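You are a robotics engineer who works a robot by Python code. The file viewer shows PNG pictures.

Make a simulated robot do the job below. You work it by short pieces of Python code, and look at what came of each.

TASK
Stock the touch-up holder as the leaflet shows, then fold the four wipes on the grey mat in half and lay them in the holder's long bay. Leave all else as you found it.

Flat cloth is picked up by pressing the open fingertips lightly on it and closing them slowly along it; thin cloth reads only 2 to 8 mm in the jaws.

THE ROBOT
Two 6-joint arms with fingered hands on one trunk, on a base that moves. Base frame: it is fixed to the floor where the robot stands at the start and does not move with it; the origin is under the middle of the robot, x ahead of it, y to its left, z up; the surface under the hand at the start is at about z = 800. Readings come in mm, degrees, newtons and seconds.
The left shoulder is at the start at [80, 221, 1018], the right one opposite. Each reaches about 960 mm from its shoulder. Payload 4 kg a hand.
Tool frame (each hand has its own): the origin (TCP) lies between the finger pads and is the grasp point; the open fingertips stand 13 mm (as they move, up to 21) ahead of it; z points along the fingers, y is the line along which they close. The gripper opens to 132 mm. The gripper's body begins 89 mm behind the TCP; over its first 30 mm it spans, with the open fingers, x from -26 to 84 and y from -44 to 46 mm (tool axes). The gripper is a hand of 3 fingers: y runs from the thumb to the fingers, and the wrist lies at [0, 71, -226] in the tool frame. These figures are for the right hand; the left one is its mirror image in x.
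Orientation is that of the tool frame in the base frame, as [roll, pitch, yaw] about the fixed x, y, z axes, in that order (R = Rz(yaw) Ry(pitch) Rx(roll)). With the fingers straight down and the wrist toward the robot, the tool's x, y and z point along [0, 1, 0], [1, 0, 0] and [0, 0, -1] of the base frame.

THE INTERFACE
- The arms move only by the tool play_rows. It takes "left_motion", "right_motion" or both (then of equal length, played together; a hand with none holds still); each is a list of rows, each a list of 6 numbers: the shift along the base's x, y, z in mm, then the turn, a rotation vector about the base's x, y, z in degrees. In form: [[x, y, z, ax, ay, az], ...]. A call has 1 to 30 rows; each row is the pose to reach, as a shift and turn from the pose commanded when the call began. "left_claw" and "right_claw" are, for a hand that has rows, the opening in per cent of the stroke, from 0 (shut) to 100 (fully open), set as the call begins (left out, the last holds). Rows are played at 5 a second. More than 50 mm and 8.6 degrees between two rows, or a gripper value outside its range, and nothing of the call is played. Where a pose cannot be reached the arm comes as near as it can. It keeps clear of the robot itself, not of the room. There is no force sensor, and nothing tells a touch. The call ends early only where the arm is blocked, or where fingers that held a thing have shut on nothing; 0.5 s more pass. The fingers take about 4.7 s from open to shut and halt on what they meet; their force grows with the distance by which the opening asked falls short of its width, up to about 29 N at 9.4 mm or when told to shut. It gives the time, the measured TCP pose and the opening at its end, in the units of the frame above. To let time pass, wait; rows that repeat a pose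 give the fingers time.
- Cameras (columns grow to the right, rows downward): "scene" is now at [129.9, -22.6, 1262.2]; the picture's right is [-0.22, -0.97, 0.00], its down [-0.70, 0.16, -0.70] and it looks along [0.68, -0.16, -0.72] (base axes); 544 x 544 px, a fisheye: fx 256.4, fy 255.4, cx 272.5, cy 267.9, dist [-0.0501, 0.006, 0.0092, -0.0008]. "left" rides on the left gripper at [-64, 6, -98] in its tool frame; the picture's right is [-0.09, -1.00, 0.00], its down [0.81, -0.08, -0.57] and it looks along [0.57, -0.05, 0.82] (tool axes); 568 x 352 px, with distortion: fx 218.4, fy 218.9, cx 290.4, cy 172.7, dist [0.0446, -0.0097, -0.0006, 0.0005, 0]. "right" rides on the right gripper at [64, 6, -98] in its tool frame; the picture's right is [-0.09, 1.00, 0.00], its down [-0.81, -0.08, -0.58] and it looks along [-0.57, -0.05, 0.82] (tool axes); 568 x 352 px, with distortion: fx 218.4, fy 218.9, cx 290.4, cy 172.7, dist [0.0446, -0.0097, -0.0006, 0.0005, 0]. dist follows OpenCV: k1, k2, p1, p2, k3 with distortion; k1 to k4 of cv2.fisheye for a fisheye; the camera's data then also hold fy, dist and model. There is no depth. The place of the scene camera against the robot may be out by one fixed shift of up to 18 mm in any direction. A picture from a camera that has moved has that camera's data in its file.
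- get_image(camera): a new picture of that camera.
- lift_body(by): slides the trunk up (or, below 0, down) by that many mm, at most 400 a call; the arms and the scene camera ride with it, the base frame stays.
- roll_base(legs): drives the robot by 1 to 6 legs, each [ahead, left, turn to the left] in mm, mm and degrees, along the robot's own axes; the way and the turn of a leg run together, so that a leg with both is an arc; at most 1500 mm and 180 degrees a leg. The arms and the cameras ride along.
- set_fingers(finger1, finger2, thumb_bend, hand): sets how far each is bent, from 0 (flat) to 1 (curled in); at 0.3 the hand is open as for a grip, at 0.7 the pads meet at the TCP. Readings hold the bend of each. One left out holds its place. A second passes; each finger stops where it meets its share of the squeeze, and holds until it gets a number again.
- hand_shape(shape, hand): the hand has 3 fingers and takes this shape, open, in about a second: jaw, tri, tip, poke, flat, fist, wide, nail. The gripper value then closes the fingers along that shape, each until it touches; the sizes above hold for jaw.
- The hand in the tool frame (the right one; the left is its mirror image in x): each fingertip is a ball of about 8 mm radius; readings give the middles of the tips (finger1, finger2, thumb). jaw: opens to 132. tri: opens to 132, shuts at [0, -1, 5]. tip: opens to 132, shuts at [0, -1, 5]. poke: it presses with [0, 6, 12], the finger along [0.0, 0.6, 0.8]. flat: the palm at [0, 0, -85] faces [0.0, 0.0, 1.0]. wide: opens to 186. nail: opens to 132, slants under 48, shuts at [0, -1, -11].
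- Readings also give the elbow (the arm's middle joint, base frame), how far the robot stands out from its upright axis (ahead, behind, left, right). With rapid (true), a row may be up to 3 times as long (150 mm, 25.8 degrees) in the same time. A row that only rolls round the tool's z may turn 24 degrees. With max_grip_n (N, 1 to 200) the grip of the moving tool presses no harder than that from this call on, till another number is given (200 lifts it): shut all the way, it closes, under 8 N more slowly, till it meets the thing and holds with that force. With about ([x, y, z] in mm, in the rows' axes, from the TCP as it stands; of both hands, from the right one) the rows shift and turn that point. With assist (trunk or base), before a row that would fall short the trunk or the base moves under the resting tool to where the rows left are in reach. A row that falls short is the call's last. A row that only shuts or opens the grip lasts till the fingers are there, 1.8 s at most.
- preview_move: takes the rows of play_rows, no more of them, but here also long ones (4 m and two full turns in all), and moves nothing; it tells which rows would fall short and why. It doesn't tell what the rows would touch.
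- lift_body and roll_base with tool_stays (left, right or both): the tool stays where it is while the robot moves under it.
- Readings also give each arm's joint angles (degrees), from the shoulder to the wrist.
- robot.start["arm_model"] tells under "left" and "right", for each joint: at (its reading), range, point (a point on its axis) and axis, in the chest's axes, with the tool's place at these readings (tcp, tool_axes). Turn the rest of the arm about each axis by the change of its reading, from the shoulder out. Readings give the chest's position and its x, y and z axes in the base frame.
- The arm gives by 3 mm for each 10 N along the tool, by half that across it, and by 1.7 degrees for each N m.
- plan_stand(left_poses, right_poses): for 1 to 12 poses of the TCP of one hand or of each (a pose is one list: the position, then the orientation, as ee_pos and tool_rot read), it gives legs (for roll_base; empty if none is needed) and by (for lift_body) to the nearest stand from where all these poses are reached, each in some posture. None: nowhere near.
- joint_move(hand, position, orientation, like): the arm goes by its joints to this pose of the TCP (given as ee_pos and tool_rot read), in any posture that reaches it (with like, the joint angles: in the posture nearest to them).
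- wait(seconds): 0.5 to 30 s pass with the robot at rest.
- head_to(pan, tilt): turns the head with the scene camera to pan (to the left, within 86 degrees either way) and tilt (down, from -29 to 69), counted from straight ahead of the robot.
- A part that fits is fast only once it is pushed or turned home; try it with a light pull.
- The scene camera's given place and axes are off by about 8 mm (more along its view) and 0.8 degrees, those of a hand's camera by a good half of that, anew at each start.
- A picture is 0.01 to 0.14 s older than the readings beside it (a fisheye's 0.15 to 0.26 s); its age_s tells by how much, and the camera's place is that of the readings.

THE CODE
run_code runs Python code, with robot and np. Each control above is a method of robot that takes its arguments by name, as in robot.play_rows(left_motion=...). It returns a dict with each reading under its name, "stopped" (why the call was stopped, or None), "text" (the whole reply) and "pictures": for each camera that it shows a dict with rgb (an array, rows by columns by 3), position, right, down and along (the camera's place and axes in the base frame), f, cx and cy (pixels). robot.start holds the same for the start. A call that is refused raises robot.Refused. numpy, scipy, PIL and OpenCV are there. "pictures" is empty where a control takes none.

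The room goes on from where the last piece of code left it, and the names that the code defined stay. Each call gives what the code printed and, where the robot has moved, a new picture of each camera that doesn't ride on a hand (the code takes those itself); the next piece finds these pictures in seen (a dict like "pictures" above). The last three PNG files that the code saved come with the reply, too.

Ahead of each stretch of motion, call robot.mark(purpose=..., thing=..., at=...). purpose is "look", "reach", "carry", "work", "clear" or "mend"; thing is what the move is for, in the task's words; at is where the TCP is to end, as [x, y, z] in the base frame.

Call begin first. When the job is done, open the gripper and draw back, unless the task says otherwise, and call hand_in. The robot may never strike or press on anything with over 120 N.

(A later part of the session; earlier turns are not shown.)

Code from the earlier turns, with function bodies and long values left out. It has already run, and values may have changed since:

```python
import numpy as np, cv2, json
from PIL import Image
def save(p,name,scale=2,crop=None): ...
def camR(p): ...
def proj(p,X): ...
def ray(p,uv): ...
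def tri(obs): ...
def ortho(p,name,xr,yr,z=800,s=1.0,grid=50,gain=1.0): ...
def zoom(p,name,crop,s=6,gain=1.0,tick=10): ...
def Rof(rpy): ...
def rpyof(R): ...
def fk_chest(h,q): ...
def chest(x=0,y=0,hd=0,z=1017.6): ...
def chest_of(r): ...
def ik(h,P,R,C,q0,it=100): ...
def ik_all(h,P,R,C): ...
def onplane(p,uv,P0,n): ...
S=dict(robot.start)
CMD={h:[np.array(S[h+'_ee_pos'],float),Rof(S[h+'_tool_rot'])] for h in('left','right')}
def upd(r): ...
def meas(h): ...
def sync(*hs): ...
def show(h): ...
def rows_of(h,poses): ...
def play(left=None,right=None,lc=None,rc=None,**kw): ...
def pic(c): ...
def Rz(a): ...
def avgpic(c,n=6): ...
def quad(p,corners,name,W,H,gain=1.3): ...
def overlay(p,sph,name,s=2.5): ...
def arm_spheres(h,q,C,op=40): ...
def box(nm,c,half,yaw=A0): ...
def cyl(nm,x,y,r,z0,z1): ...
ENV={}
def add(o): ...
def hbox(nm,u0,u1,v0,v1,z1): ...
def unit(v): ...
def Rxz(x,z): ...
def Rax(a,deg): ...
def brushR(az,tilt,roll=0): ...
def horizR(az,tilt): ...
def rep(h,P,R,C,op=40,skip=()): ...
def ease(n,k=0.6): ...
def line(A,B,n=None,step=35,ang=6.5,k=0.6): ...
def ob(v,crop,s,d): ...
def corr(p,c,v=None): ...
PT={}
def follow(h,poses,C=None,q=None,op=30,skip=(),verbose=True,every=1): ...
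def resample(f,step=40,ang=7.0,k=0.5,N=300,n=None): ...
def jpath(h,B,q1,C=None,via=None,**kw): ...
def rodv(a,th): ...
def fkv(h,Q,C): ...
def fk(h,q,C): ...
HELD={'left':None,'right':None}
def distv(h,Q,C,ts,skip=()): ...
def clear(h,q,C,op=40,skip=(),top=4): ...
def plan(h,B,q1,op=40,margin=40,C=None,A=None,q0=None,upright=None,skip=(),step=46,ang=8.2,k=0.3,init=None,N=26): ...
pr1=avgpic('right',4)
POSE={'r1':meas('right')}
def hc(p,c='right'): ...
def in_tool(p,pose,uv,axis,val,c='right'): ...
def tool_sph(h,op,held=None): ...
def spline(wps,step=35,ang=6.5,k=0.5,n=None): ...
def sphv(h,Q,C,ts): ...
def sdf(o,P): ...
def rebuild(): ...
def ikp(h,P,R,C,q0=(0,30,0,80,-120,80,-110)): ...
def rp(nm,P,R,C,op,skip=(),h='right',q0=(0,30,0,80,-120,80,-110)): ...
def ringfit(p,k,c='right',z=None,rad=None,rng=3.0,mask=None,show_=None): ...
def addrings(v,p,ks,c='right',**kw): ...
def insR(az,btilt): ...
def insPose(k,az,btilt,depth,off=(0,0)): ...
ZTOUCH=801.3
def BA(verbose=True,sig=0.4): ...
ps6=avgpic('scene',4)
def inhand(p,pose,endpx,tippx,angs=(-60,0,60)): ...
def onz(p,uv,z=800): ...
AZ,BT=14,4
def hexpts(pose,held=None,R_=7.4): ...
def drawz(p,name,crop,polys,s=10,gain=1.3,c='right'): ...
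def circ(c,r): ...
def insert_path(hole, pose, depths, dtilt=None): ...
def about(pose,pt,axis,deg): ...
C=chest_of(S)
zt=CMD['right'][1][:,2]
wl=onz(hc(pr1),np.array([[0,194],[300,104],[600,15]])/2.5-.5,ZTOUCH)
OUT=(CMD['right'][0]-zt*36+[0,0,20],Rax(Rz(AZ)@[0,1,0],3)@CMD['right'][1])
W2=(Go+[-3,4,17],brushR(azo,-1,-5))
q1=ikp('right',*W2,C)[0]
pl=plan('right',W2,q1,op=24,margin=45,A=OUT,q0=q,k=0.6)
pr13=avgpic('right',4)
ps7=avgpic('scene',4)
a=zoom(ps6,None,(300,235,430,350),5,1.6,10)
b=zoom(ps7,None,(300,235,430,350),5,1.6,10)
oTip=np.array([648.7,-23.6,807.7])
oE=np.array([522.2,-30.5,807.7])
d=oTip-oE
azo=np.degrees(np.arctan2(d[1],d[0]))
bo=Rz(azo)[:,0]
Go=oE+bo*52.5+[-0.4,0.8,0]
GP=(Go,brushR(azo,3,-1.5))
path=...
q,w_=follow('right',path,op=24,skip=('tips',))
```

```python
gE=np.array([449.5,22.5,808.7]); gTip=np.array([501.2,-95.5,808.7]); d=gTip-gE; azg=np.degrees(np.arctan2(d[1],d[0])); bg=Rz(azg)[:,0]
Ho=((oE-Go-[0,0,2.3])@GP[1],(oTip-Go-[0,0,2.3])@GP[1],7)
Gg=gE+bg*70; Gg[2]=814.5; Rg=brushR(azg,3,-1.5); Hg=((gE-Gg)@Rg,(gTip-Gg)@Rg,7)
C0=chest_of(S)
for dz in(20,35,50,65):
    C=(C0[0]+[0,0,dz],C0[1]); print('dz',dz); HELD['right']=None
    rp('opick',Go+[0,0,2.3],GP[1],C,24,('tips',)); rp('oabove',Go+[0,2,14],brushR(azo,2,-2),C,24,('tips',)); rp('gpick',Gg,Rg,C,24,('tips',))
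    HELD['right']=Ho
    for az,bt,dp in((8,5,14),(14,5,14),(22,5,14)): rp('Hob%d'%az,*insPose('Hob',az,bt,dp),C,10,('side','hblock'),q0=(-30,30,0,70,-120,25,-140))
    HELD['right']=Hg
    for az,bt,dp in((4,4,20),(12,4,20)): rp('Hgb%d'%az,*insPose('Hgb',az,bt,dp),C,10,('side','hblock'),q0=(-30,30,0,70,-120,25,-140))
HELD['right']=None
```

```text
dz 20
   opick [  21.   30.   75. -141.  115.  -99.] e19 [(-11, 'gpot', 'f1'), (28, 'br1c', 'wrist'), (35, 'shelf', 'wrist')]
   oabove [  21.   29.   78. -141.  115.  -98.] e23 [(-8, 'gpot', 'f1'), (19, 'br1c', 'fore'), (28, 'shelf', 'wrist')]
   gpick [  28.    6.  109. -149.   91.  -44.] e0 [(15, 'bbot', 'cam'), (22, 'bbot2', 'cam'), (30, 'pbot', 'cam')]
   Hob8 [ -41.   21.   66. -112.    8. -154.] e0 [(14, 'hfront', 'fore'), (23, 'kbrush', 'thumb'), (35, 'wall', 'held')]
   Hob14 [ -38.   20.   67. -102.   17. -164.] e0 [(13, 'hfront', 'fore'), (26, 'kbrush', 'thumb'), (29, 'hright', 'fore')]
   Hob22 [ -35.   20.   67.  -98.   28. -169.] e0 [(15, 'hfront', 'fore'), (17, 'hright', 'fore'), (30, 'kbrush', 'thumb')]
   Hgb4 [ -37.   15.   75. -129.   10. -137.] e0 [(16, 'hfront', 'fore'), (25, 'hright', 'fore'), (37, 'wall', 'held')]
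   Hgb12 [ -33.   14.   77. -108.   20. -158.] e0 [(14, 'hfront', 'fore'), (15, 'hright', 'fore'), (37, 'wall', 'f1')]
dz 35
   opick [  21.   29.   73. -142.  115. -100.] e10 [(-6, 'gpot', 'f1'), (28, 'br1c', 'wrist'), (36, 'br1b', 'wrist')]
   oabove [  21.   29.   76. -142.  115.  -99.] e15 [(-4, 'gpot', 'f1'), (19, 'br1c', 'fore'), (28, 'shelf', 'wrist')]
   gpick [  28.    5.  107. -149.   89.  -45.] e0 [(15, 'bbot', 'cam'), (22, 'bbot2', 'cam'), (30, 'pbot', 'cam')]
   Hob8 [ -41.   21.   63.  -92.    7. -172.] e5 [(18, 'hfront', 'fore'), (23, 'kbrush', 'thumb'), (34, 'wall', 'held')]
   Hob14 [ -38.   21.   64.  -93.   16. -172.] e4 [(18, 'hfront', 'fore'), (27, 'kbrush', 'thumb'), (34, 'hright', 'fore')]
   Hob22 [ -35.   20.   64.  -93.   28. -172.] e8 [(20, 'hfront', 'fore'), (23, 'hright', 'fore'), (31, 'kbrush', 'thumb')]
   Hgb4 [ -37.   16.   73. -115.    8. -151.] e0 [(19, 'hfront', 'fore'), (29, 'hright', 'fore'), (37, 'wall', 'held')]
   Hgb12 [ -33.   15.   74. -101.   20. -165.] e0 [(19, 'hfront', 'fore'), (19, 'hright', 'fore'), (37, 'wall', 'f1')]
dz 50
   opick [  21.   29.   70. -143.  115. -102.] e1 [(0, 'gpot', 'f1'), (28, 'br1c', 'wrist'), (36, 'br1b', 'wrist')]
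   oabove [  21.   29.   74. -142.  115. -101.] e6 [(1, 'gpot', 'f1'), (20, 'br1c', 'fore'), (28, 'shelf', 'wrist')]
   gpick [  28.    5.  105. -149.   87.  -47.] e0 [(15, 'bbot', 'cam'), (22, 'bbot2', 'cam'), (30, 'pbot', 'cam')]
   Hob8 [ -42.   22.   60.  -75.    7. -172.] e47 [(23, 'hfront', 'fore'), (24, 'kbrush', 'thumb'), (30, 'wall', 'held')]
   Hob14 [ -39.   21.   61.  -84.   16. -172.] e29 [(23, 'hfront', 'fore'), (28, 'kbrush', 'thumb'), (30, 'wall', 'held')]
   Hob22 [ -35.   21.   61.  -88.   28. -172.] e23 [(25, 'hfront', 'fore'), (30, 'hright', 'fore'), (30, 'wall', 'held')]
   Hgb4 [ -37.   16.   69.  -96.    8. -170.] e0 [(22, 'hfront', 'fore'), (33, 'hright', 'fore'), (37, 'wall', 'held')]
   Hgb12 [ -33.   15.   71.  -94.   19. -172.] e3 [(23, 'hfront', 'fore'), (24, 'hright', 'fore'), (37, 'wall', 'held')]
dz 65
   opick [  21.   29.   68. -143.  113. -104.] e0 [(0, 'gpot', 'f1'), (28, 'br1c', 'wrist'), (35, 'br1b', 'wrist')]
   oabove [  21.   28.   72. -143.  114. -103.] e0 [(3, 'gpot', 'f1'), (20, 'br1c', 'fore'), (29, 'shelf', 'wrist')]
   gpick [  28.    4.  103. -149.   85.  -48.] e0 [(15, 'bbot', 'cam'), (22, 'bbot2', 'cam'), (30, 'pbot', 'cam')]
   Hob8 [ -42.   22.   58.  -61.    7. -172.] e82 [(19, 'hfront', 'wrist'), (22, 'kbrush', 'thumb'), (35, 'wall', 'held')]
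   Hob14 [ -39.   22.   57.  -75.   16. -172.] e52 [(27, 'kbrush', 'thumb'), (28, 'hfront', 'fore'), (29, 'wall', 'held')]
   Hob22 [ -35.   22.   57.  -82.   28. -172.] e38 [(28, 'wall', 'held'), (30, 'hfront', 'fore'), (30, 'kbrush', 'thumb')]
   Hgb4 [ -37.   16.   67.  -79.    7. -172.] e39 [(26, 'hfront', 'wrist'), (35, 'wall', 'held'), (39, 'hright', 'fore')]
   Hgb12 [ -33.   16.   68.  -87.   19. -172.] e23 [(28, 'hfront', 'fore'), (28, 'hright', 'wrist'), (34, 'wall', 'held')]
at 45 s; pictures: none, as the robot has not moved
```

```python
for dx,dy,dz in((-60,0,10),(-80,0,0),(-80,0,-15),(-60,40,10),(-70,30,0),(-40,60,20)):
    C=(C0[0]+[dx,dy,dz],C0[1]); print('d',dx,dy,dz); HELD['right']=None
    rp('oabove',Go+[0,2,14],brushR(azo,2,-2),C,24,('tips',)); rp('gpick',Gg,Rg,C,24,('tips',))
    rp('kpot',PT['kpot']-[0,0,5],horizR(-25,50),C,50,('kpot',))
    HELD['right']=Ho
    for az,bt,dp in((12,5,14),): rp('Hob%d'%az,*insPose('Hob',az,bt,dp),C,10,('side','hblock'),q0=(-30,30,0,70,-120,25,-140))
    HELD['right']=Hg
    for az,bt,dp in((8,4,20),): rp('Hgb%d'%az,*insPose('Hgb',az,bt,dp),C,10,('side','hblock'),q0=(-30,30,0,70,-120,25,-140))
HELD['right']=None
```

```text
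d -60 0 10
   oabove [  19.   40.   62. -142.  114. -100.] e0 [(3, 'gpot', 'f1'), (20, 'br1c', 'fore'), (28, 'shelf', 'wrist')]
   gpick [  25.   14.  100. -150.   89.  -42.] e0 [(15, 'bbot', 'cam'), (22, 'bbot2', 'cam'), (30, 'pbot', 'cam')]
   kpot [  31.   28.   78. -134.   76. -111.] e0 [(9, 'bbot', 'lug'), (18, 'gpot', 'thumb'), (27, 'bbot2', 'lug')]
   Hob12 [ -35.   29.   54.  -90.   17. -172.] e11 [(19, 'hfront', 'fore'), (26, 'kbrush', 'thumb'), (33, 'wall', 'held')]
   Hgb8 [ -31.   23.   65. -103.   18. -163.] e0 [(19, 'hfront', 'fore'), (25, 'hright', 'fore'), (37, 'wall', 'held')]
d -80 0 0
   oabove [  19.   44.   56. -143.  112. -100.] e0 [(3, 'gpot', 'f1'), (20, 'br1c', 'fore'), (28, 'shelf', 'wrist')]
   gpick [  24.   17.   97. -151.   88.  -41.] e0 [(15, 'bbot', 'cam'), (22, 'bbot2', 'cam'), (30, 'pbot', 'cam')]
   kpot [  30.   31.   75. -135.   75. -110.] e0 [(9, 'bbot', 'lug'), (18, 'gpot', 'thumb'), (27, 'bbot2', 'lug')]
   Hob12 [ -34.   33.   51.  -89.   18. -172.] e15 [(20, 'hfront', 'fore'), (26, 'kbrush', 'thumb'), (32, 'wall', 'held')]
   Hgb8 [ -30.   26.   62. -103.   19. -164.] e0 [(19, 'hfront', 'fore'), (26, 'hright', 'fore'), (37, 'wall', 'held')]
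d -80 0 -15
   oabove [  18.   44.   58. -142.  114.  -99.] e0 [(3, 'gpot', 'f1'), (20, 'br1c', 'fore'), (28, 'shelf', 'wrist')]
   gpick [  24.   18.   99. -151.   90.  -39.] e0 [(15, 'bbot', 'cam'), (22, 'bbot2', 'cam'), (30, 'pbot', 'cam')]
   kpot [  30.   32.   76. -135.   77. -109.] e0 [(9, 'bbot', 'lug'), (18, 'gpot', 'thumb'), (27, 'bbot2', 'lug')]
   Hob12 [ -34.   32.   54.  -98.   18. -168.] e0 [(15, 'hfront', 'fore'), (25, 'kbrush', 'thumb'), (35, 'wall', 'held')]
   Hgb8 [ -30.   26.   65. -110.   19. -156.] e0 [(15, 'hfront', 'fore'), (21, 'hright', 'fore'), (37, 'wall', 'held')]
d -60 40 10
   oabove [  23.   43.   56. -144.  114. -104.] e0 [(3, 'gpot', 'f1'), (20, 'br1c', 'fore'), (29, 'shelf', 'wrist')]
   gpick [  29.   17.   96. -149.   90.  -46.] e0 [(15, 'bbot', 'cam'), (22, 'bbot2', 'cam'), (30, 'pbot', 'cam')]
   kpot [  35.   32.   72. -133.   77. -115.] e0 [(9, 'bbot', 'lug'), (18, 'gpot', 'thumb'), (27, 'bbot2', 'lug')]
   Hob12 [ -32.   25.   61.  -98.   21. -169.] e0 [(14, 'hfront', 'fore'), (25, 'kbrush', 'thumb'), (35, 'wall', 'held')]
   Hgb8 [ -27.   20.   71. -106.   22. -161.] e0 [(17, 'hfront', 'fore'), (25, 'hright', 'fore'), (37, 'wall', 'held')]
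d -70 30 0
   oabove [  21.   44.   56. -143.  114. -103.] e0 [(3, 'gpot', 'f1'), (20, 'br1c', 'fore'), (29, 'shelf', 'wrist')]
   gpick [  28.   18.   96. -149.   90.  -44.] e0 [(15, 'bbot', 'cam'), (22, 'bbot2', 'cam'), (30, 'pbot', 'cam')]
   kpot [  33.   32.   72. -133.   77. -113.] e0 [(9, 'bbot', 'lug'), (18, 'gpot', 'thumb'), (27, 'bbot2', 'lug')]
   Hob12 [ -32.   27.   59.  -99.   21. -168.] e0 [(14, 'hfront', 'fore'), (25, 'kbrush', 'thumb'), (35, 'wall', 'held')]
   Hgb8 [ -28.   22.   69. -107.   22. -159.] e0 [(16, 'hfront', 'fore'), (24, 'hright', 'fore'), (37, 'wall', 'held')]
d -40 60 20
   oabove [  25.   40.   59. -144.  115. -107.] e4 [(1, 'gpot', 'f1'), (20, 'br1c', 'fore'), (29, 'shelf', 'wrist')]
   gpick [  33.   16.   96. -147.   90.  -49.] e0 [(15, 'bbot', 'cam'), (22, 'bbot2', 'cam'), (30, 'pbot', 'cam')]
   kpot [  37.   31.   72. -131.   78. -118.] e0 [(9, 'bbot', 'lug'), (18, 'gpot', 'thumb'), (27, 'bbot2', 'lug')]
   Hob12 [ -31.   20.   67. -100.   22. -167.] e0 [(13, 'hfront', 'fore'), (25, 'kbrush', 'thumb'), (35, 'wall', 'held')]
   Hgb8 [ -26.   15.   75. -105.   23. -161.] e0 [(16, 'hfront', 'fore'), (26, 'hright', 'fore'), (37, 'wall', 'held')]
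at 45 s; pictures: none, as the robot has not moved
```

```python
Go=oE+bo*51+[-0.4,0.8,0]; Go[2]=812.3
GP=(Go,brushR(azo,3,-1.5))
robot.mark(purpose='reach',thing='orange brush',at=list(map(float,Go)))
r=upd(robot.lift_body(by=80,tool_stays='right')); show('right'); sync(); 
path=spline([CMD['right'],(np.array([618,0,835.]),brushR(azo,0,-5)),(np.array([581,-7,833.]),brushR(azo,1,-4)),(Go+[-1,2,12],brushR(azo,2.5,-2.5)),GP],n=9,k=0.7)
q,w_=follow('right',path,op=24,skip=('tips',))
pv=robot.preview_move(right_motion=rows_of('right',path)); print(pv['text'])
```

```text
right t 46.4 pos [653.1  -9.7 831.4] rot [175.2, -1.0, 2.5] open 25.6 | err [ 0.3 -0.7 -0.1] [0.2 0.  0.1] q [16.7, 38.7, 0.0, 52.9, -146.0, 101.5, -105.8] chest [-7.8, 337.1, 1360.4]
0 [647.  -8. 832.] [  17.   38.   54. -146.  102. -105.] e0.0 dq2 [(8, 'gpot', 'f2'), (17, 'br1b', 'wrist'), (21, 'wall', 'cam')]
1 [638.  -5. 833.] [  16.   36.   58. -146.  104. -104.] e0.0 dq4 [(9, 'gpot', 'f2'), (21, 'br1b', 'wrist'), (29, 'br1c', 'wrist')]
2 [624.  -1. 835.] [  16.   33.   63. -146.  106. -103.] e0.0 dq5 [(13, 'gpot', 'f2'), (27, 'br1b', 'wrist'), (30, 'br1c', 'wrist')]
3 [608.   1. 835.] [  17.   30.   68. -145.  108. -102.] e0.0 dq5 [(16, 'gpot', 'f1'), (31, 'br1c', 'wrist'), (34, 'br1b', 'wrist')]
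4 [591.  -1. 834.] [  18.   28.   71. -145.  110. -102.] e0.0 dq4 [(16, 'gpot', 'f1'), (31, 'br1c', 'wrist'), (39, 'shelf', 'fore')]
5 [578. -11. 832.] [  19.   27.   72. -145.  112. -102.] e0.0 dq2 [(12, 'gpot', 'f1'), (27, 'br1c', 'fore'), (34, 'shelf', 'fore')]
6 [572. -22. 827.] [  21.   28.   70. -144.  112. -103.] e0.0 dq2 [(7, 'gpot', 'f1'), (21, 'br1c', 'fore'), (32, 'shelf', 'wrist')]
7 [572. -27. 818.] [  21.   28.   67. -144.  112. -105.] e0.0 dq3 [(3, 'gpot', 'f1'), (26, 'br1c', 'fore'), (34, 'shelf', 'wrist')]
8 [573. -27. 812.] [  21.   29.   66. -144.  111. -105.] e0.0 dq2 [(1, 'gpot', 'f1'), (30, 'br1c', 'wrist'), (37, 'br1b', 'wrist')]
every row is in reach
right fingertips at the last pose, as now bent (base frame): [[586.0, -48.0, 808.0], [562.0, -48.0, 809.0], [572.0, -5.0, 808.0]]
at 46 s; pictures: scene
```

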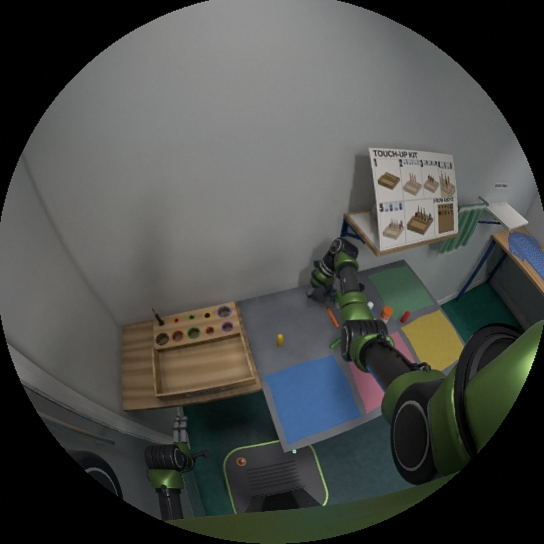

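```python
pq=pic('right'); df=np.abs(pq['rgb'][140:280,300:340].astype(int)-pr13['rgb'][140:280,300:340]).mean(); print(df)
if df<12:
    r=play(right=path); show('right'); print(S['right_fingertips'])
    pr14=avgpic('right',4); POSE['r14']=meas('right')
    zoom(pr14,'z1.png',(140,0,568,290),3,1.5,20)
```

```text
4.32297619047619
right t 48.7 pos [573.3 -26.6 814.7] rot [178.3, 2.7, 3.1] open 25.6 | err [0.6 0.3 2.4] [-0.2 -0.3  0.1] q [21.4, 28.7, 0.0, 66.4, -144.1, 111.3, -105.4] chest [-8.9, 337.6, 1360.4]
[[11.7, 21.3, 4.9], [-12.2, 19.9, 5.0], [0.1, -21.3, 4.3]]
at 49 s; pictures: scene, z1.png
```

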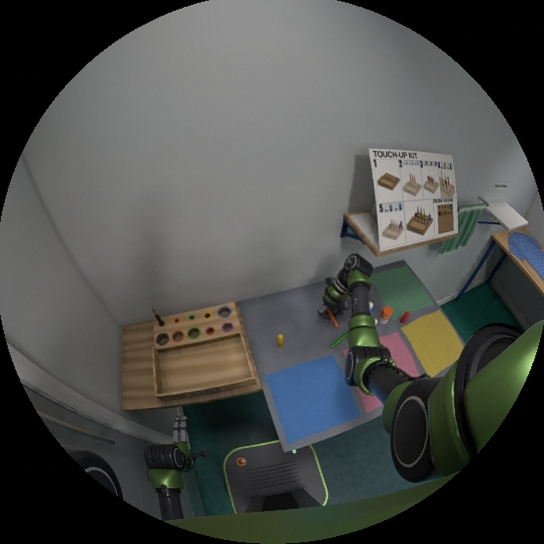

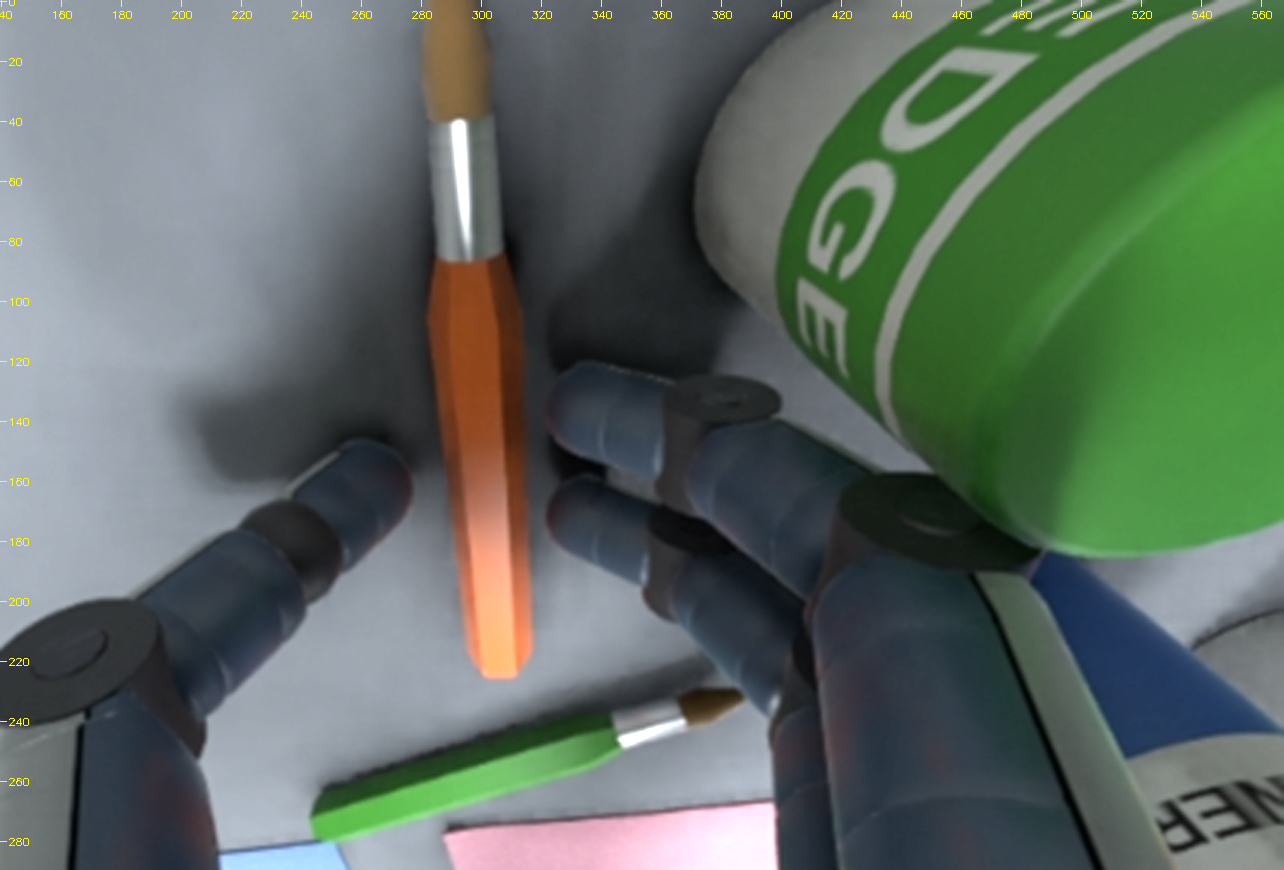

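```python
r=play(right=[GP],rc=0,max_grip_n=7); show('right'); print(S['right_fingertips'])
pr15=avgpic('right',4); POSE['r15']=meas('right')
zoom(pr15,'z1.png',(240,0,360,240),5,1.5,10)
zoom(pr15,'z2.png',(280,190,330,240),16,1.3,5)
```

```text
right t 50.1 pos [573.8 -25.9 815.4] rot [178.4, 2.7, 3.2] open 9.0 | err [1.1 1.  3.1] [-0.1 -0.3  0.2] q [21.4, 28.8, 0.0, 66.4, -143.9, 111.3, -105.3] chest [-8.7, 337.9, 1360.3]
[[12.1, 11.0, 5.3], [-12.4, 10.0, 5.9], [-0.2, -15.9, 3.9]]
at 50 s; pictures: scene, z1.png, z2.png
```

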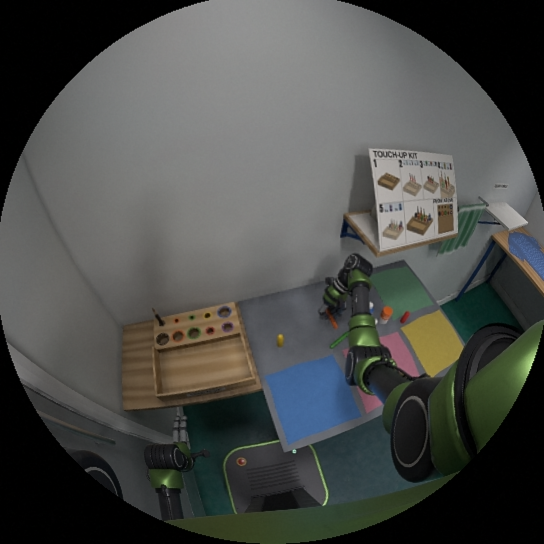

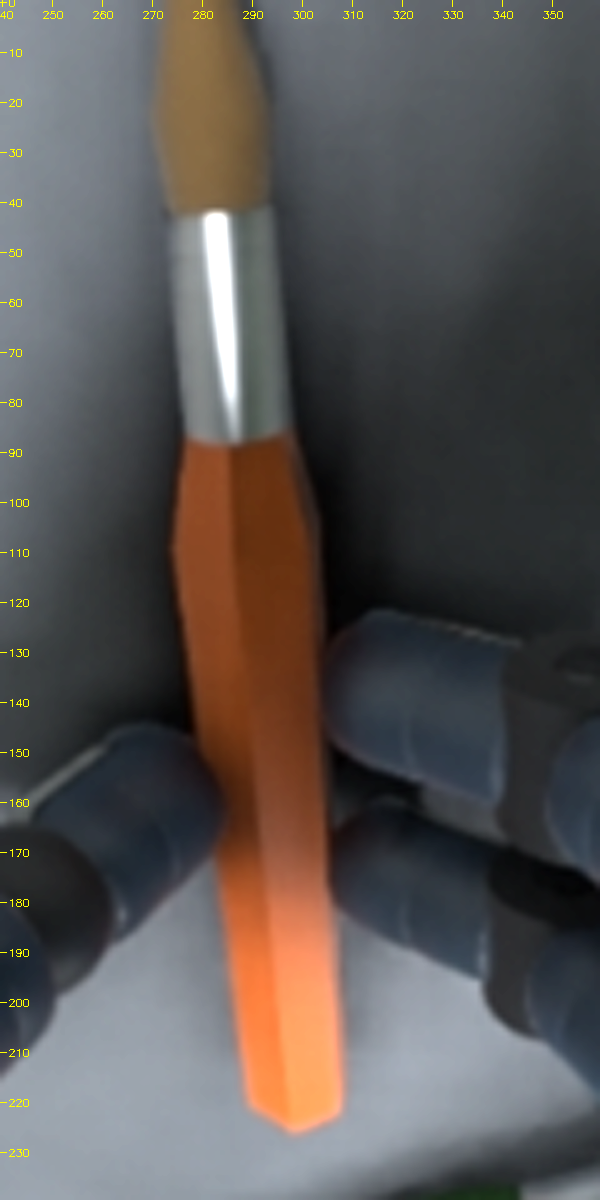

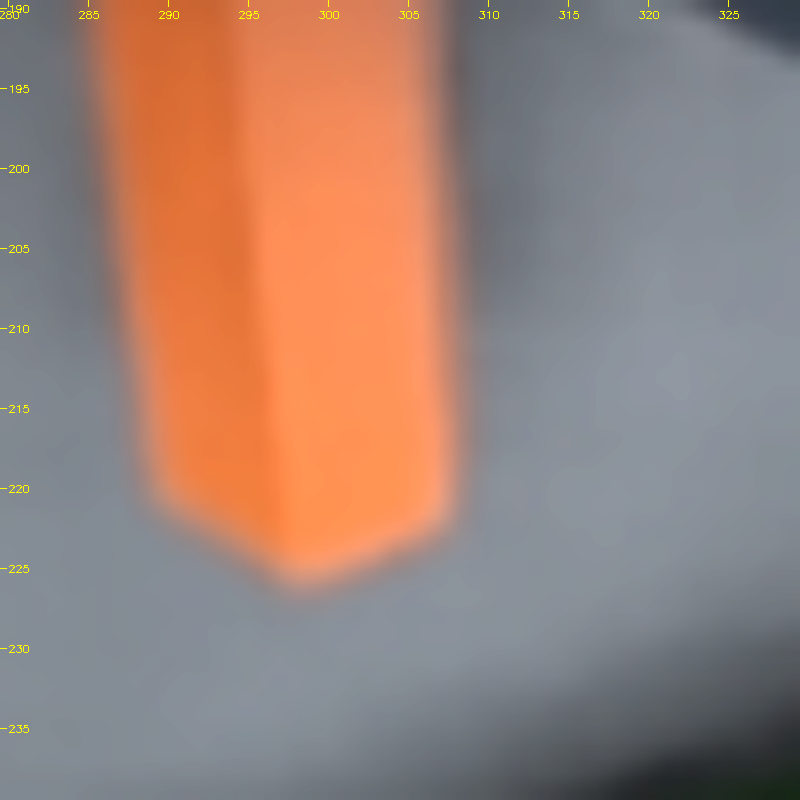

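```python
h=inhand(pr15,POSE['r15'],np.array([[288.8,221.2],[297.8,226.3],[307.8,222.3]]),(282,20))
HELD['right']=(h[0],h[0]+unit(h[1]-h[0])*127,7); print(HELD['right'])
C=chest_of(S); AZ,BT=14,5
PRE=insPose('Hob',AZ,BT,-12); UP=(PRE[0]+[0,0,60],PRE[1])
L=[(Go+[-0.5,0.5,7],GP[1]),(Go+[-2,4,17],brushR(azo,1,-3))]
q=follow('right',L,op=10,verbose=False)[0]
q1,e=ik('right',*UP,C,(-30,30,0,70,-120,25,-140)); print(q1,e)
pl=plan('right',UP,q1,op=10,margin=35,A=L[-1],q0=q,k=0.5,step=44,ang=7.5)
path=L+pl; q,w_=follow('right',path,op=10)
```

```text
fit [521.6 -25.5   7.7  -9.6] res [ 0.   0.1 -0.1 -0.   0.1 -0. ] len 114.68144625743071
(array([-51.7,  -3.6,   8.9]), array([75.1, -2. ,  2.9]), 7)
[ -37.8   19.7    0.    71.8 -115.4   18.5 -150.8] 0.035391550444837584
0 [572. -26. 819.] [  21.   29.   67. -144.  112. -105.] e0.0 dq1 [(4, 'gpot', 'f1'), (4, 'mat', 'held'), (25, 'br1c', 'fore')]
1 [571. -23. 829.] [  21.   27.   72. -144.  112. -104.] e0.0 dq6 [(11, 'gpot', 'f1'), (13, 'mat', 'held'), (20, 'br1c', 'fore')]
2 [579.  -6. 835.] [  20.   26.   74. -143.  112. -104.] e0.0 dq2 [(16, 'mat', 'held'), (19, 'gpot', 'f1'), (26, 'br1c', 'fore')]
3 [588.  14. 842.] [  18.   25.   77. -141.  110. -105.] e0.0 dq3 [(20, 'mat', 'held'), (34, 'br1c', 'wrist'), (35, 'gpot', 'f1')]
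4 [597.  39. 850.] [  16.   23.   80. -139.  109. -105.] e0.0 dq3 [(25, 'mat', 'held'), (44, 'br1c', 'wrist'), (48, 'shelf', 'wrist')]
5 [606.  68. 861.] [  14.   21.   84. -137.  107. -106.] e0.0 dq4 [(31, 'mat', 'held'), (60, 'br1c', 'wrist'), (61, 'shelf', 'wrist')]
6 [615. 101. 872.] [  11.   19.   88. -134.  104. -107.] e0.0 dq4 [(38, 'mat', 'held'), (53, 'wall', 'held'), (80, 'shelf', 'wrist')]
7 [623. 135. 883.] [   9.   17.   91. -132.   99. -109.] e0.0 dq4 [(45, 'mat', 'held'), (46, 'wall', 'held'), (79, 'ycr', 'held')]
8 [631. 171. 894.] [   6.   15.   94. -130.   94. -112.] e0.0 dq5 [(41, 'wall', 'held'), (51, 'mat', 'held'), (72, 'ycr', 'held')]
9 [638. 209. 905.] [   2.   12.   96. -129.   87. -115.] e0.0 dq7 [(37, 'wall', 'held'), (57, 'mat', 'held'), (80, 'ycr', 'held')]
10 [644. 249. 915.] [  -2.   10.   98. -127.   79. -119.] e0.0 dq8 [(35, 'wall', 'held'), (62, 'mat', 'held'), (67, 'hblock', 'held')]
11 [648. 291. 923.] [  -7.    8.   98. -126.   70. -123.] e0.0 dq9 [(35, 'wall', 'held'), (38, 'hblock', 'held'), (52, 'hright', 'held')]
12 [651. 333. 929.] [ -12.    7.   97. -126.   61. -127.] e0.0 dq9 [(36, 'hblock', 'held'), (37, 'wall', 'held'), (59, 'hright', 'held')]
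13 [652. 373. 933.] [ -18.    7.   94. -125.   52. -132.] e0.0 dq9 [(39, 'hblock', 'held'), (40, 'wall', 'held'), (74, 'hright', 'lug')]
14 [654. 411. 938.] [ -22.    8.   91. -123.   44. -135.] e0.0 dq8 [(42, 'hblock', 'held'), (42, 'wall', 'held'), (82, 'hright', 'lug')]
15 [656. 447. 942.] [ -27.   10.   87. -122.   37. -139.] e0.0 dq7 [(42, 'wall', 'held'), (46, 'hblock', 'held'), (82, 'hright', 'wrist')]
16 [660. 478. 947.] [ -30.   13.   83. -120.   31. -143.] e0.0 dq6 [(40, 'wall', 'held'), (51, 'hblock', 'held'), (77, 'hright', 'wrist')]
17 [664. 505. 952.] [ -33.   15.   79. -119.   26. -146.] e0.0 dq5 [(37, 'wall', 'held'), (56, 'hblock', 'held'), (71, 'kbrush', 'thumb')]
18 [667. 528. 957.] [ -36.   18.   75. -117.   22. -148.] e0.0 dq4 [(35, 'wall', 'held'), (50, 'kbrush', 'thumb'), (61, 'hblock', 'held')]
19 [670. 547. 961.] [ -38.   20.   72. -115.   19. -151.] e0.0 dq3 [(33, 'wall', 'held'), (35, 'kbrush', 'thumb'), (65, 'hblock', 'held')]
at 50 s; pictures: none, as the robot has not moved
```

```python
robot.mark(purpose='carry',thing='orange brush',at=list(map(float,insPose('Hob',AZ,BT,14)[0])))
r=play(right=path); show('right')
pr16=avgpic('right',4); POSE['r16']=meas('right')
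drawz(pr16,'z1.png',(200,0,420,300),[(hexpts(POSE['r16']),(0,255,255)),(circ(PT['Hob'],13.5),(255,0,255))],s=4,gain=1.2)
```

```text
right t 55.3 pos [670.3 546.4 961.8] rot [176.3, -82.3, 17.5] open 9.0 | err [ 0.7 -0.2  0.8] [ 0.2  0.  -0.2] q [-37.8, 19.6, 0.0, 72.3, -116.1, 18.4, -149.9] chest [-8.5, 338.8, 1360.3]
at 55 s; pictures: scene, z1.png
```

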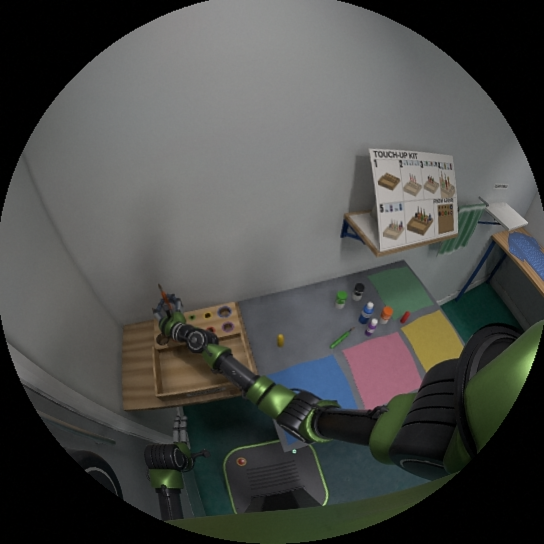

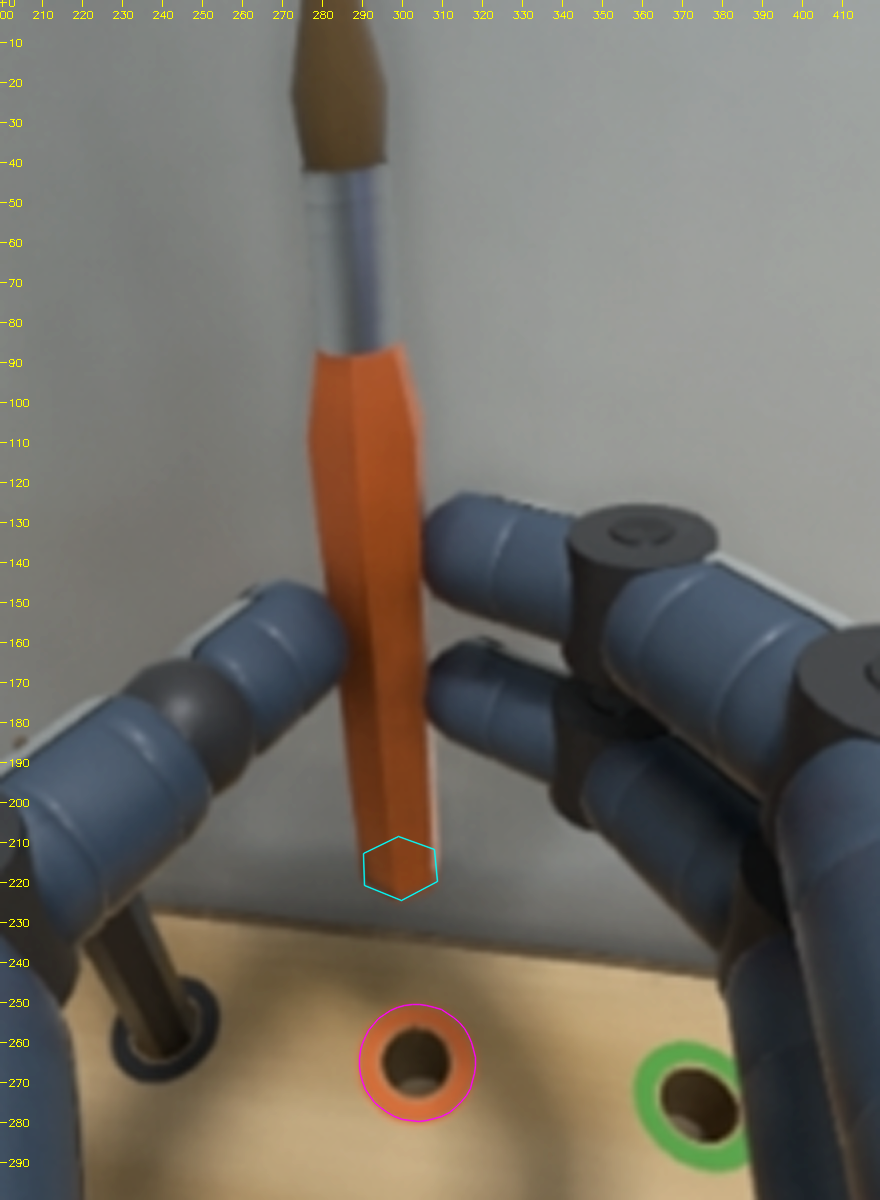

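```python
r=upd(robot.lift_body(by=-60)); CMD['right'][0]=CMD['right'][0]+[0,0,-60]; sync('left'); show('right')
pr17=avgpic('right',4); POSE['r17']=meas('right')
addrings('r16',pr16,['Hob','Hgb','Hkb'],rng=2.0)
drawz(pr17,'z1.png',(260,180,350,270),[(hexpts(POSE['r17']),(0,255,255)),(circ(PT['Hob'],13.5),(255,0,255))],s=12,gain=1.5)
a=zoom(pr15,None,(280,195,320,235),14,1.3,5); b=zoom(pr16,None,(280,195,320,235),14,1.5,5)
Image.fromarray(np.concatenate([a,b],1)).save('z2.png')
print(ringfit(pr17,'Hob',rng=2), ringfit(pr17,'Hob',rad=7.9,rng=1.2))
p,R=POSE['r17']; print('end',p+R@HELD['right'][0])
```

```text
right t 56.7 pos [670.1 545.8 902.2] rot [176.3, -82.3, 17.5] open 8.6 | err [ 0.5 -0.8  1.2] [ 0.2  0.  -0.2] q [-37.8, 19.5, 0.0, 72.4, -116.1, 18.4, -149.9] chest [-8.7, 338.7, 1300.5]
Hob [669.1 549.6 836.6] d [-0.5 -0.1  0. ] r 13.5 52
Hgb [672.2 487.8 836.6] d [-0.9  0.1  0. ] r 13.5 49
Hkb [666.1 611.5 836.6] d [-0.5  0.1  0. ] r 13.5 46
(array([668.3, 549.7, 836.6]), np.float64(13.43271863267703), 24) (array([668.2, 549.7, 836.6]), np.float64(7.851164177290153), 45)
end [671.2 549.3 849.7]
at 57 s; pictures: scene, z1.png, z2.png
```

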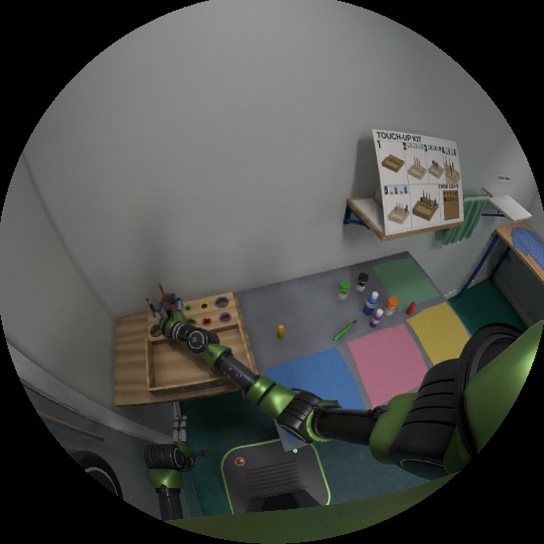

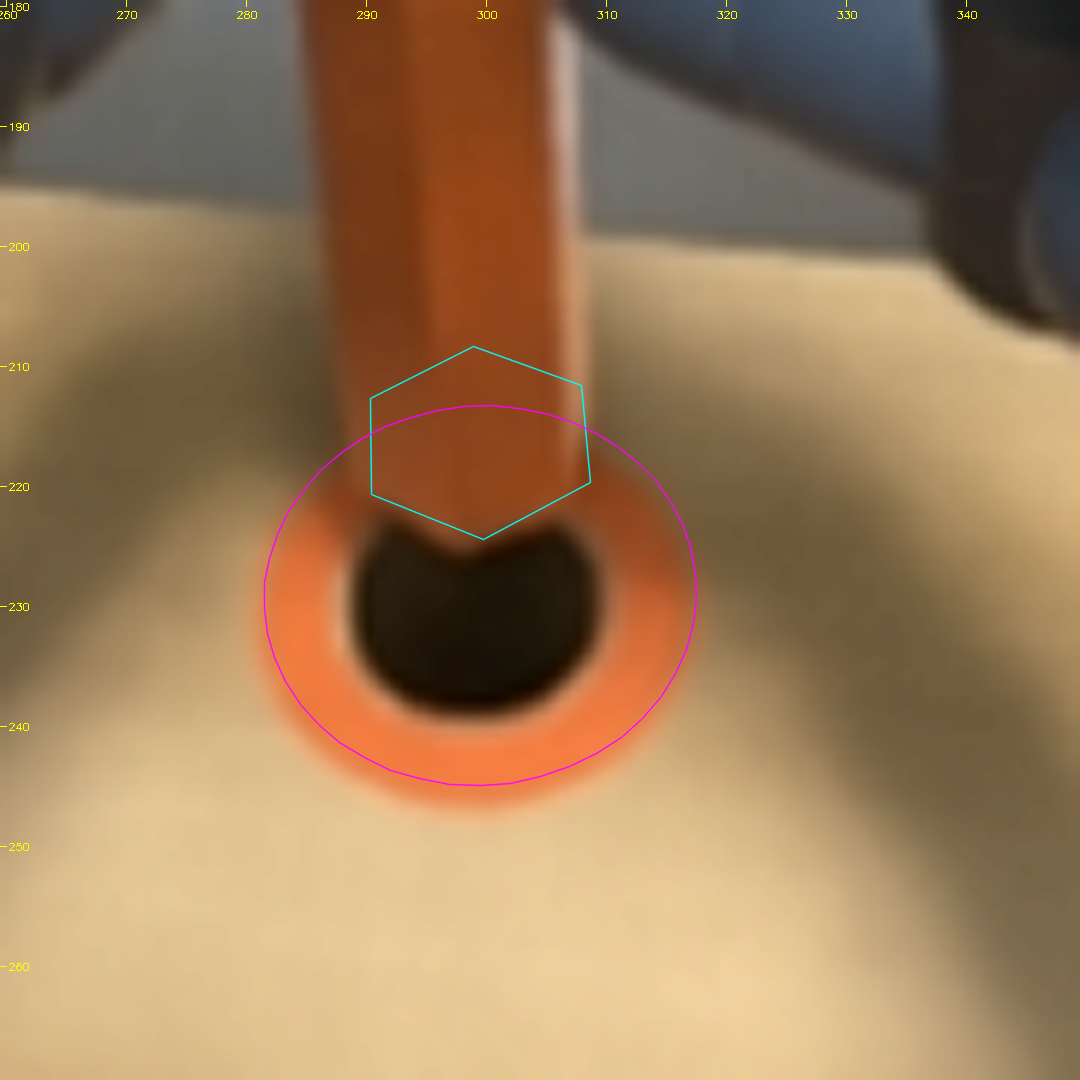

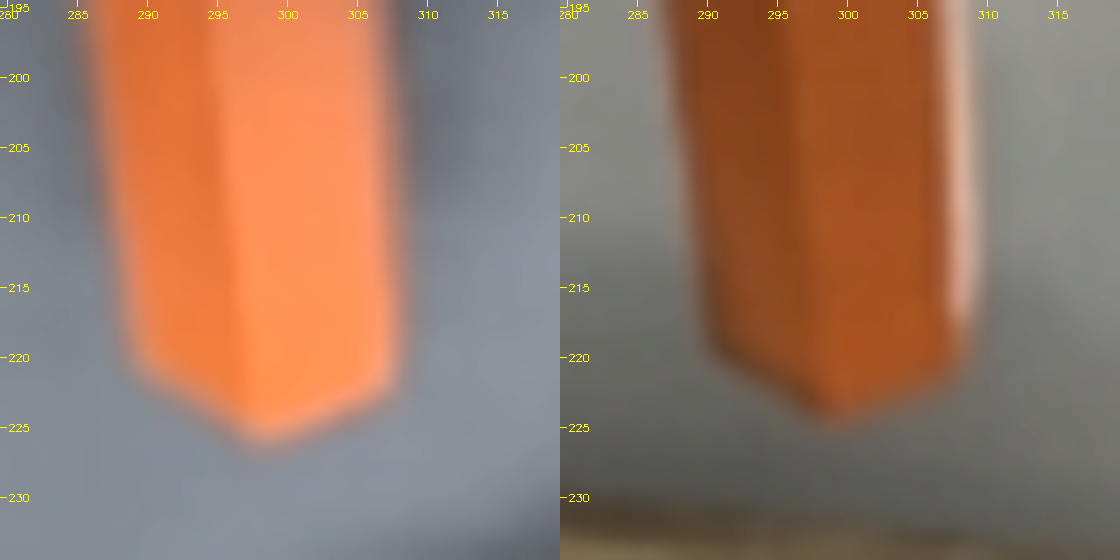

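```python
hole=np.array([668.25-0.2,549.7+0.3,836.6])
ip,u=insert_path(hole,POSE['r17'],[-7,-2.5,1,3.5])
r=play(right=ip); show('right')
pr18=avgpic('right',4); POSE['r18']=meas('right')
drawz(pr18,'z1.png',(260,170,350,260),[(hexpts(POSE['r18']),(0,255,255)),(circ(hole,13.5),(255,0,255))],s=12,gain=1.5)
a=zoom(pr17,None,(260,0,320,200),5,1.2,10); b=zoom(pr18,None,(260,0,320,200),5,1.2,10)
Image.fromarray(np.concatenate([a,b],1)).save('z2.png')
```

```text
correction [-2.  1.  0.] height 13.2 lean [4.9 1. ]
right t 57.9 pos [666.1 546.5 885.8] rot [176.3, -82.3, 17.5] open 8.6 | err [-0.1 -0.8  1.4] [ 0.2  0.  -0.2] q [-38.1, 19.3, 0.0, 70.0, -108.9, 17.1, -157.5] chest [-8.6, 338.8, 1300.5]
at 58 s; pictures: scene, z1.png, z2.png
```

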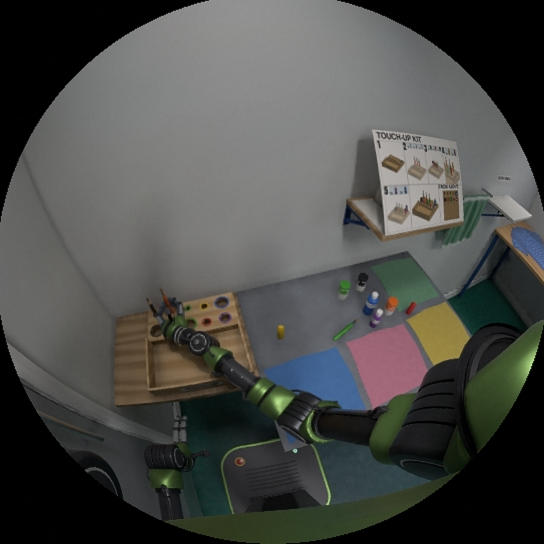

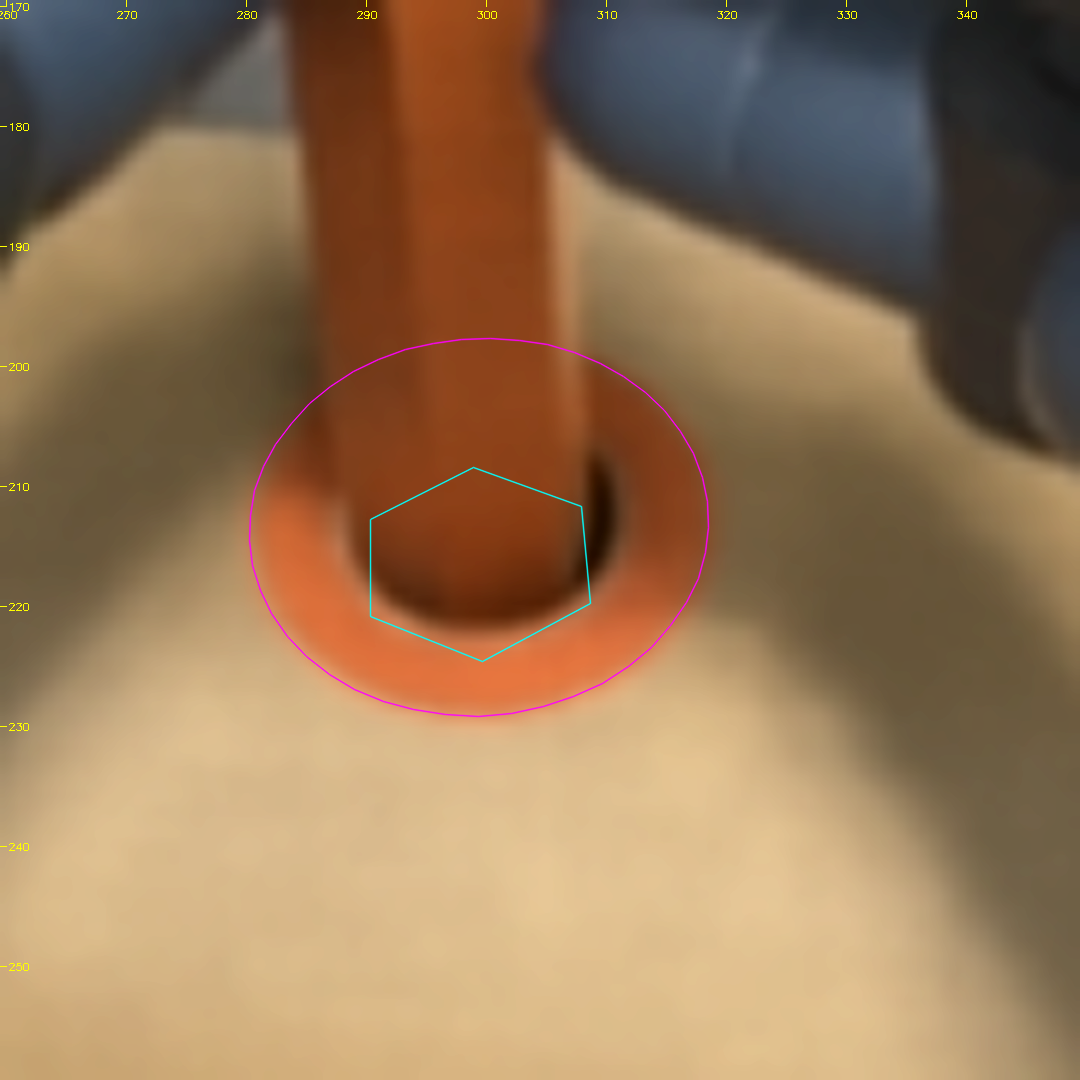

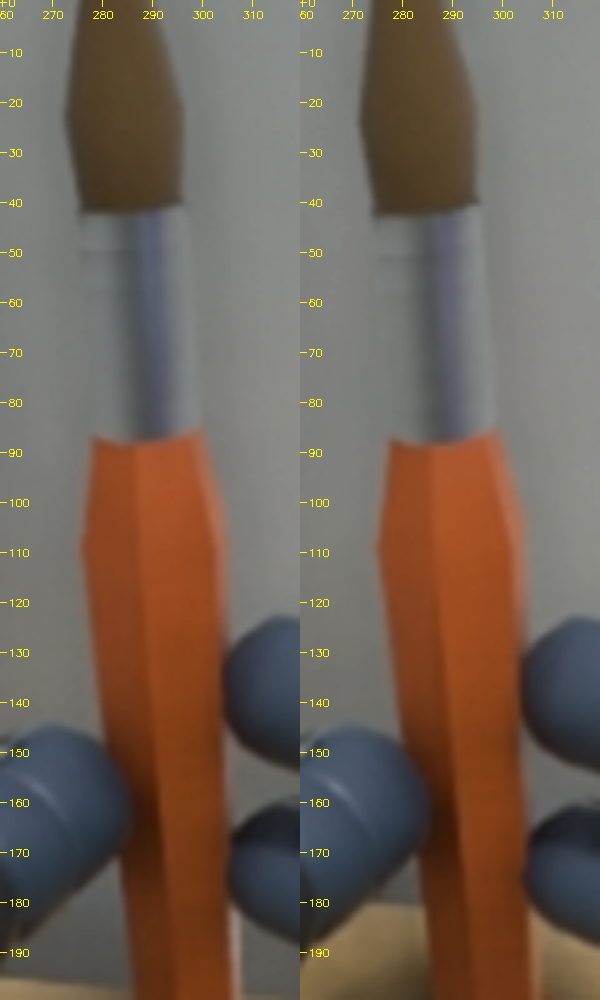

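```python
P0=(CMD['right'][0]+[0.15,-0.6,0],CMD['right'][1]); ax_=Rz(AZ)@[0,1,0]
ip=[about((P0[0]-u*d,P0[1]),hole,ax_,t) for d,t in((4,-.2),(9,-.4),(11.5,-.5))]
hh=HELD['right']; HELD['right']=None
q,w_=follow('right',ip,op=26,skip=('side',))
if w_[0]>=4:
    r=play(right=ip); show('right')
    if not r['stopped']:
        robot.mark(purpose='clear',thing='orange brush',at=list(map(float,ip[-1][0])))
        r=play(right=[ip[-1]],rc=19); show('right')
    pr19=avgpic('right',4); POSE['r19']=meas('right')
    zoom(pr19,'z1.png',(140,0,420,290),4,1.3,10)
    qq=hc(pr19); 
    for dp in(15,20,26): print(dp,proj(qq,hole+[0,0,-dp]+np.array([[0,0,90.5],[0,0,107]])-Rz(AZ)[:,0]*4.5))
```

```text
0 [666. 547. 880.] [ -38.   20.   69. -105.   17. -162.] e0.0 dq5 [(11, 'hblock', 'lug'), (16, 'hfront', 'fore'), (25, 'kbrush', 'thumb')]
1 [665. 546. 875.] [ -38.   20.   67. -101.   17. -166.] e0.0 dq4 [(6, 'hblock', 'lug'), (11, 'hfront', 'fore'), (25, 'kbrush', 'thumb')]
2 [665. 546. 873.] [ -38.   20.   67.  -99.   17. -168.] e0.0 dq2 [(3, 'hblock', 'lug'), (9, 'hfront', 'fore'), (25, 'kbrush', 'thumb')]
at 58 s; pictures: none, as the robot has not moved
```

```python
ip=[(P0[0]-u*d,P0[1]) for d in(4,8.5,10.5)]
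r=play(right=ip); show('right')
if not r['stopped']:
    robot.mark(purpose='clear',thing='orange brush',at=list(map(float,ip[-1][0])))
    r=play(right=[ip[-1]],rc=19); show('right')
pr19=avgpic('right',4); POSE['r19']=meas('right')
zoom(pr19,'z1.png',(140,0,420,290),4,1.3,10)
qq=hc(pr19)
for dp in(14,20,26): print(dp,proj(qq,hole+[0,0,-dp]+np.array([[0,0,89.5],[0,0,106.5]])-Rz(AZ)[:,0]*2.5))
```

```text
right t 58.9 pos [665.8 546.2 875.3] rot [176.3, -82.3, 17.5] open 8.6 | err [ 0.4 -0.3  1.3] [ 0.2  0.  -0.2] q [-38.1, 19.5, 0.0, 67.9, -102.9, 16.5, -163.8] chest [-8.5, 338.8, 1300.5]
right t 60.1 pos [665.6 546.3 875. ] rot [176.3, -82.3, 17.5] open 25.6 | err [ 0.2 -0.2  1. ] [ 0.2  0.  -0.2] q [-38.2, 19.5, 0.0, 67.9, -102.9, 16.6, -163.7] chest [-8.6, 338.8, 1300.5]
14 [[288.2  94.4]
 [284.   49.6]]
20 [[289.4 107.5]
 [285.6  66.9]]
26 [[290.5 119.6]
 [287.1  82.5]]
at 60 s; pictures: scene, z1.png
```

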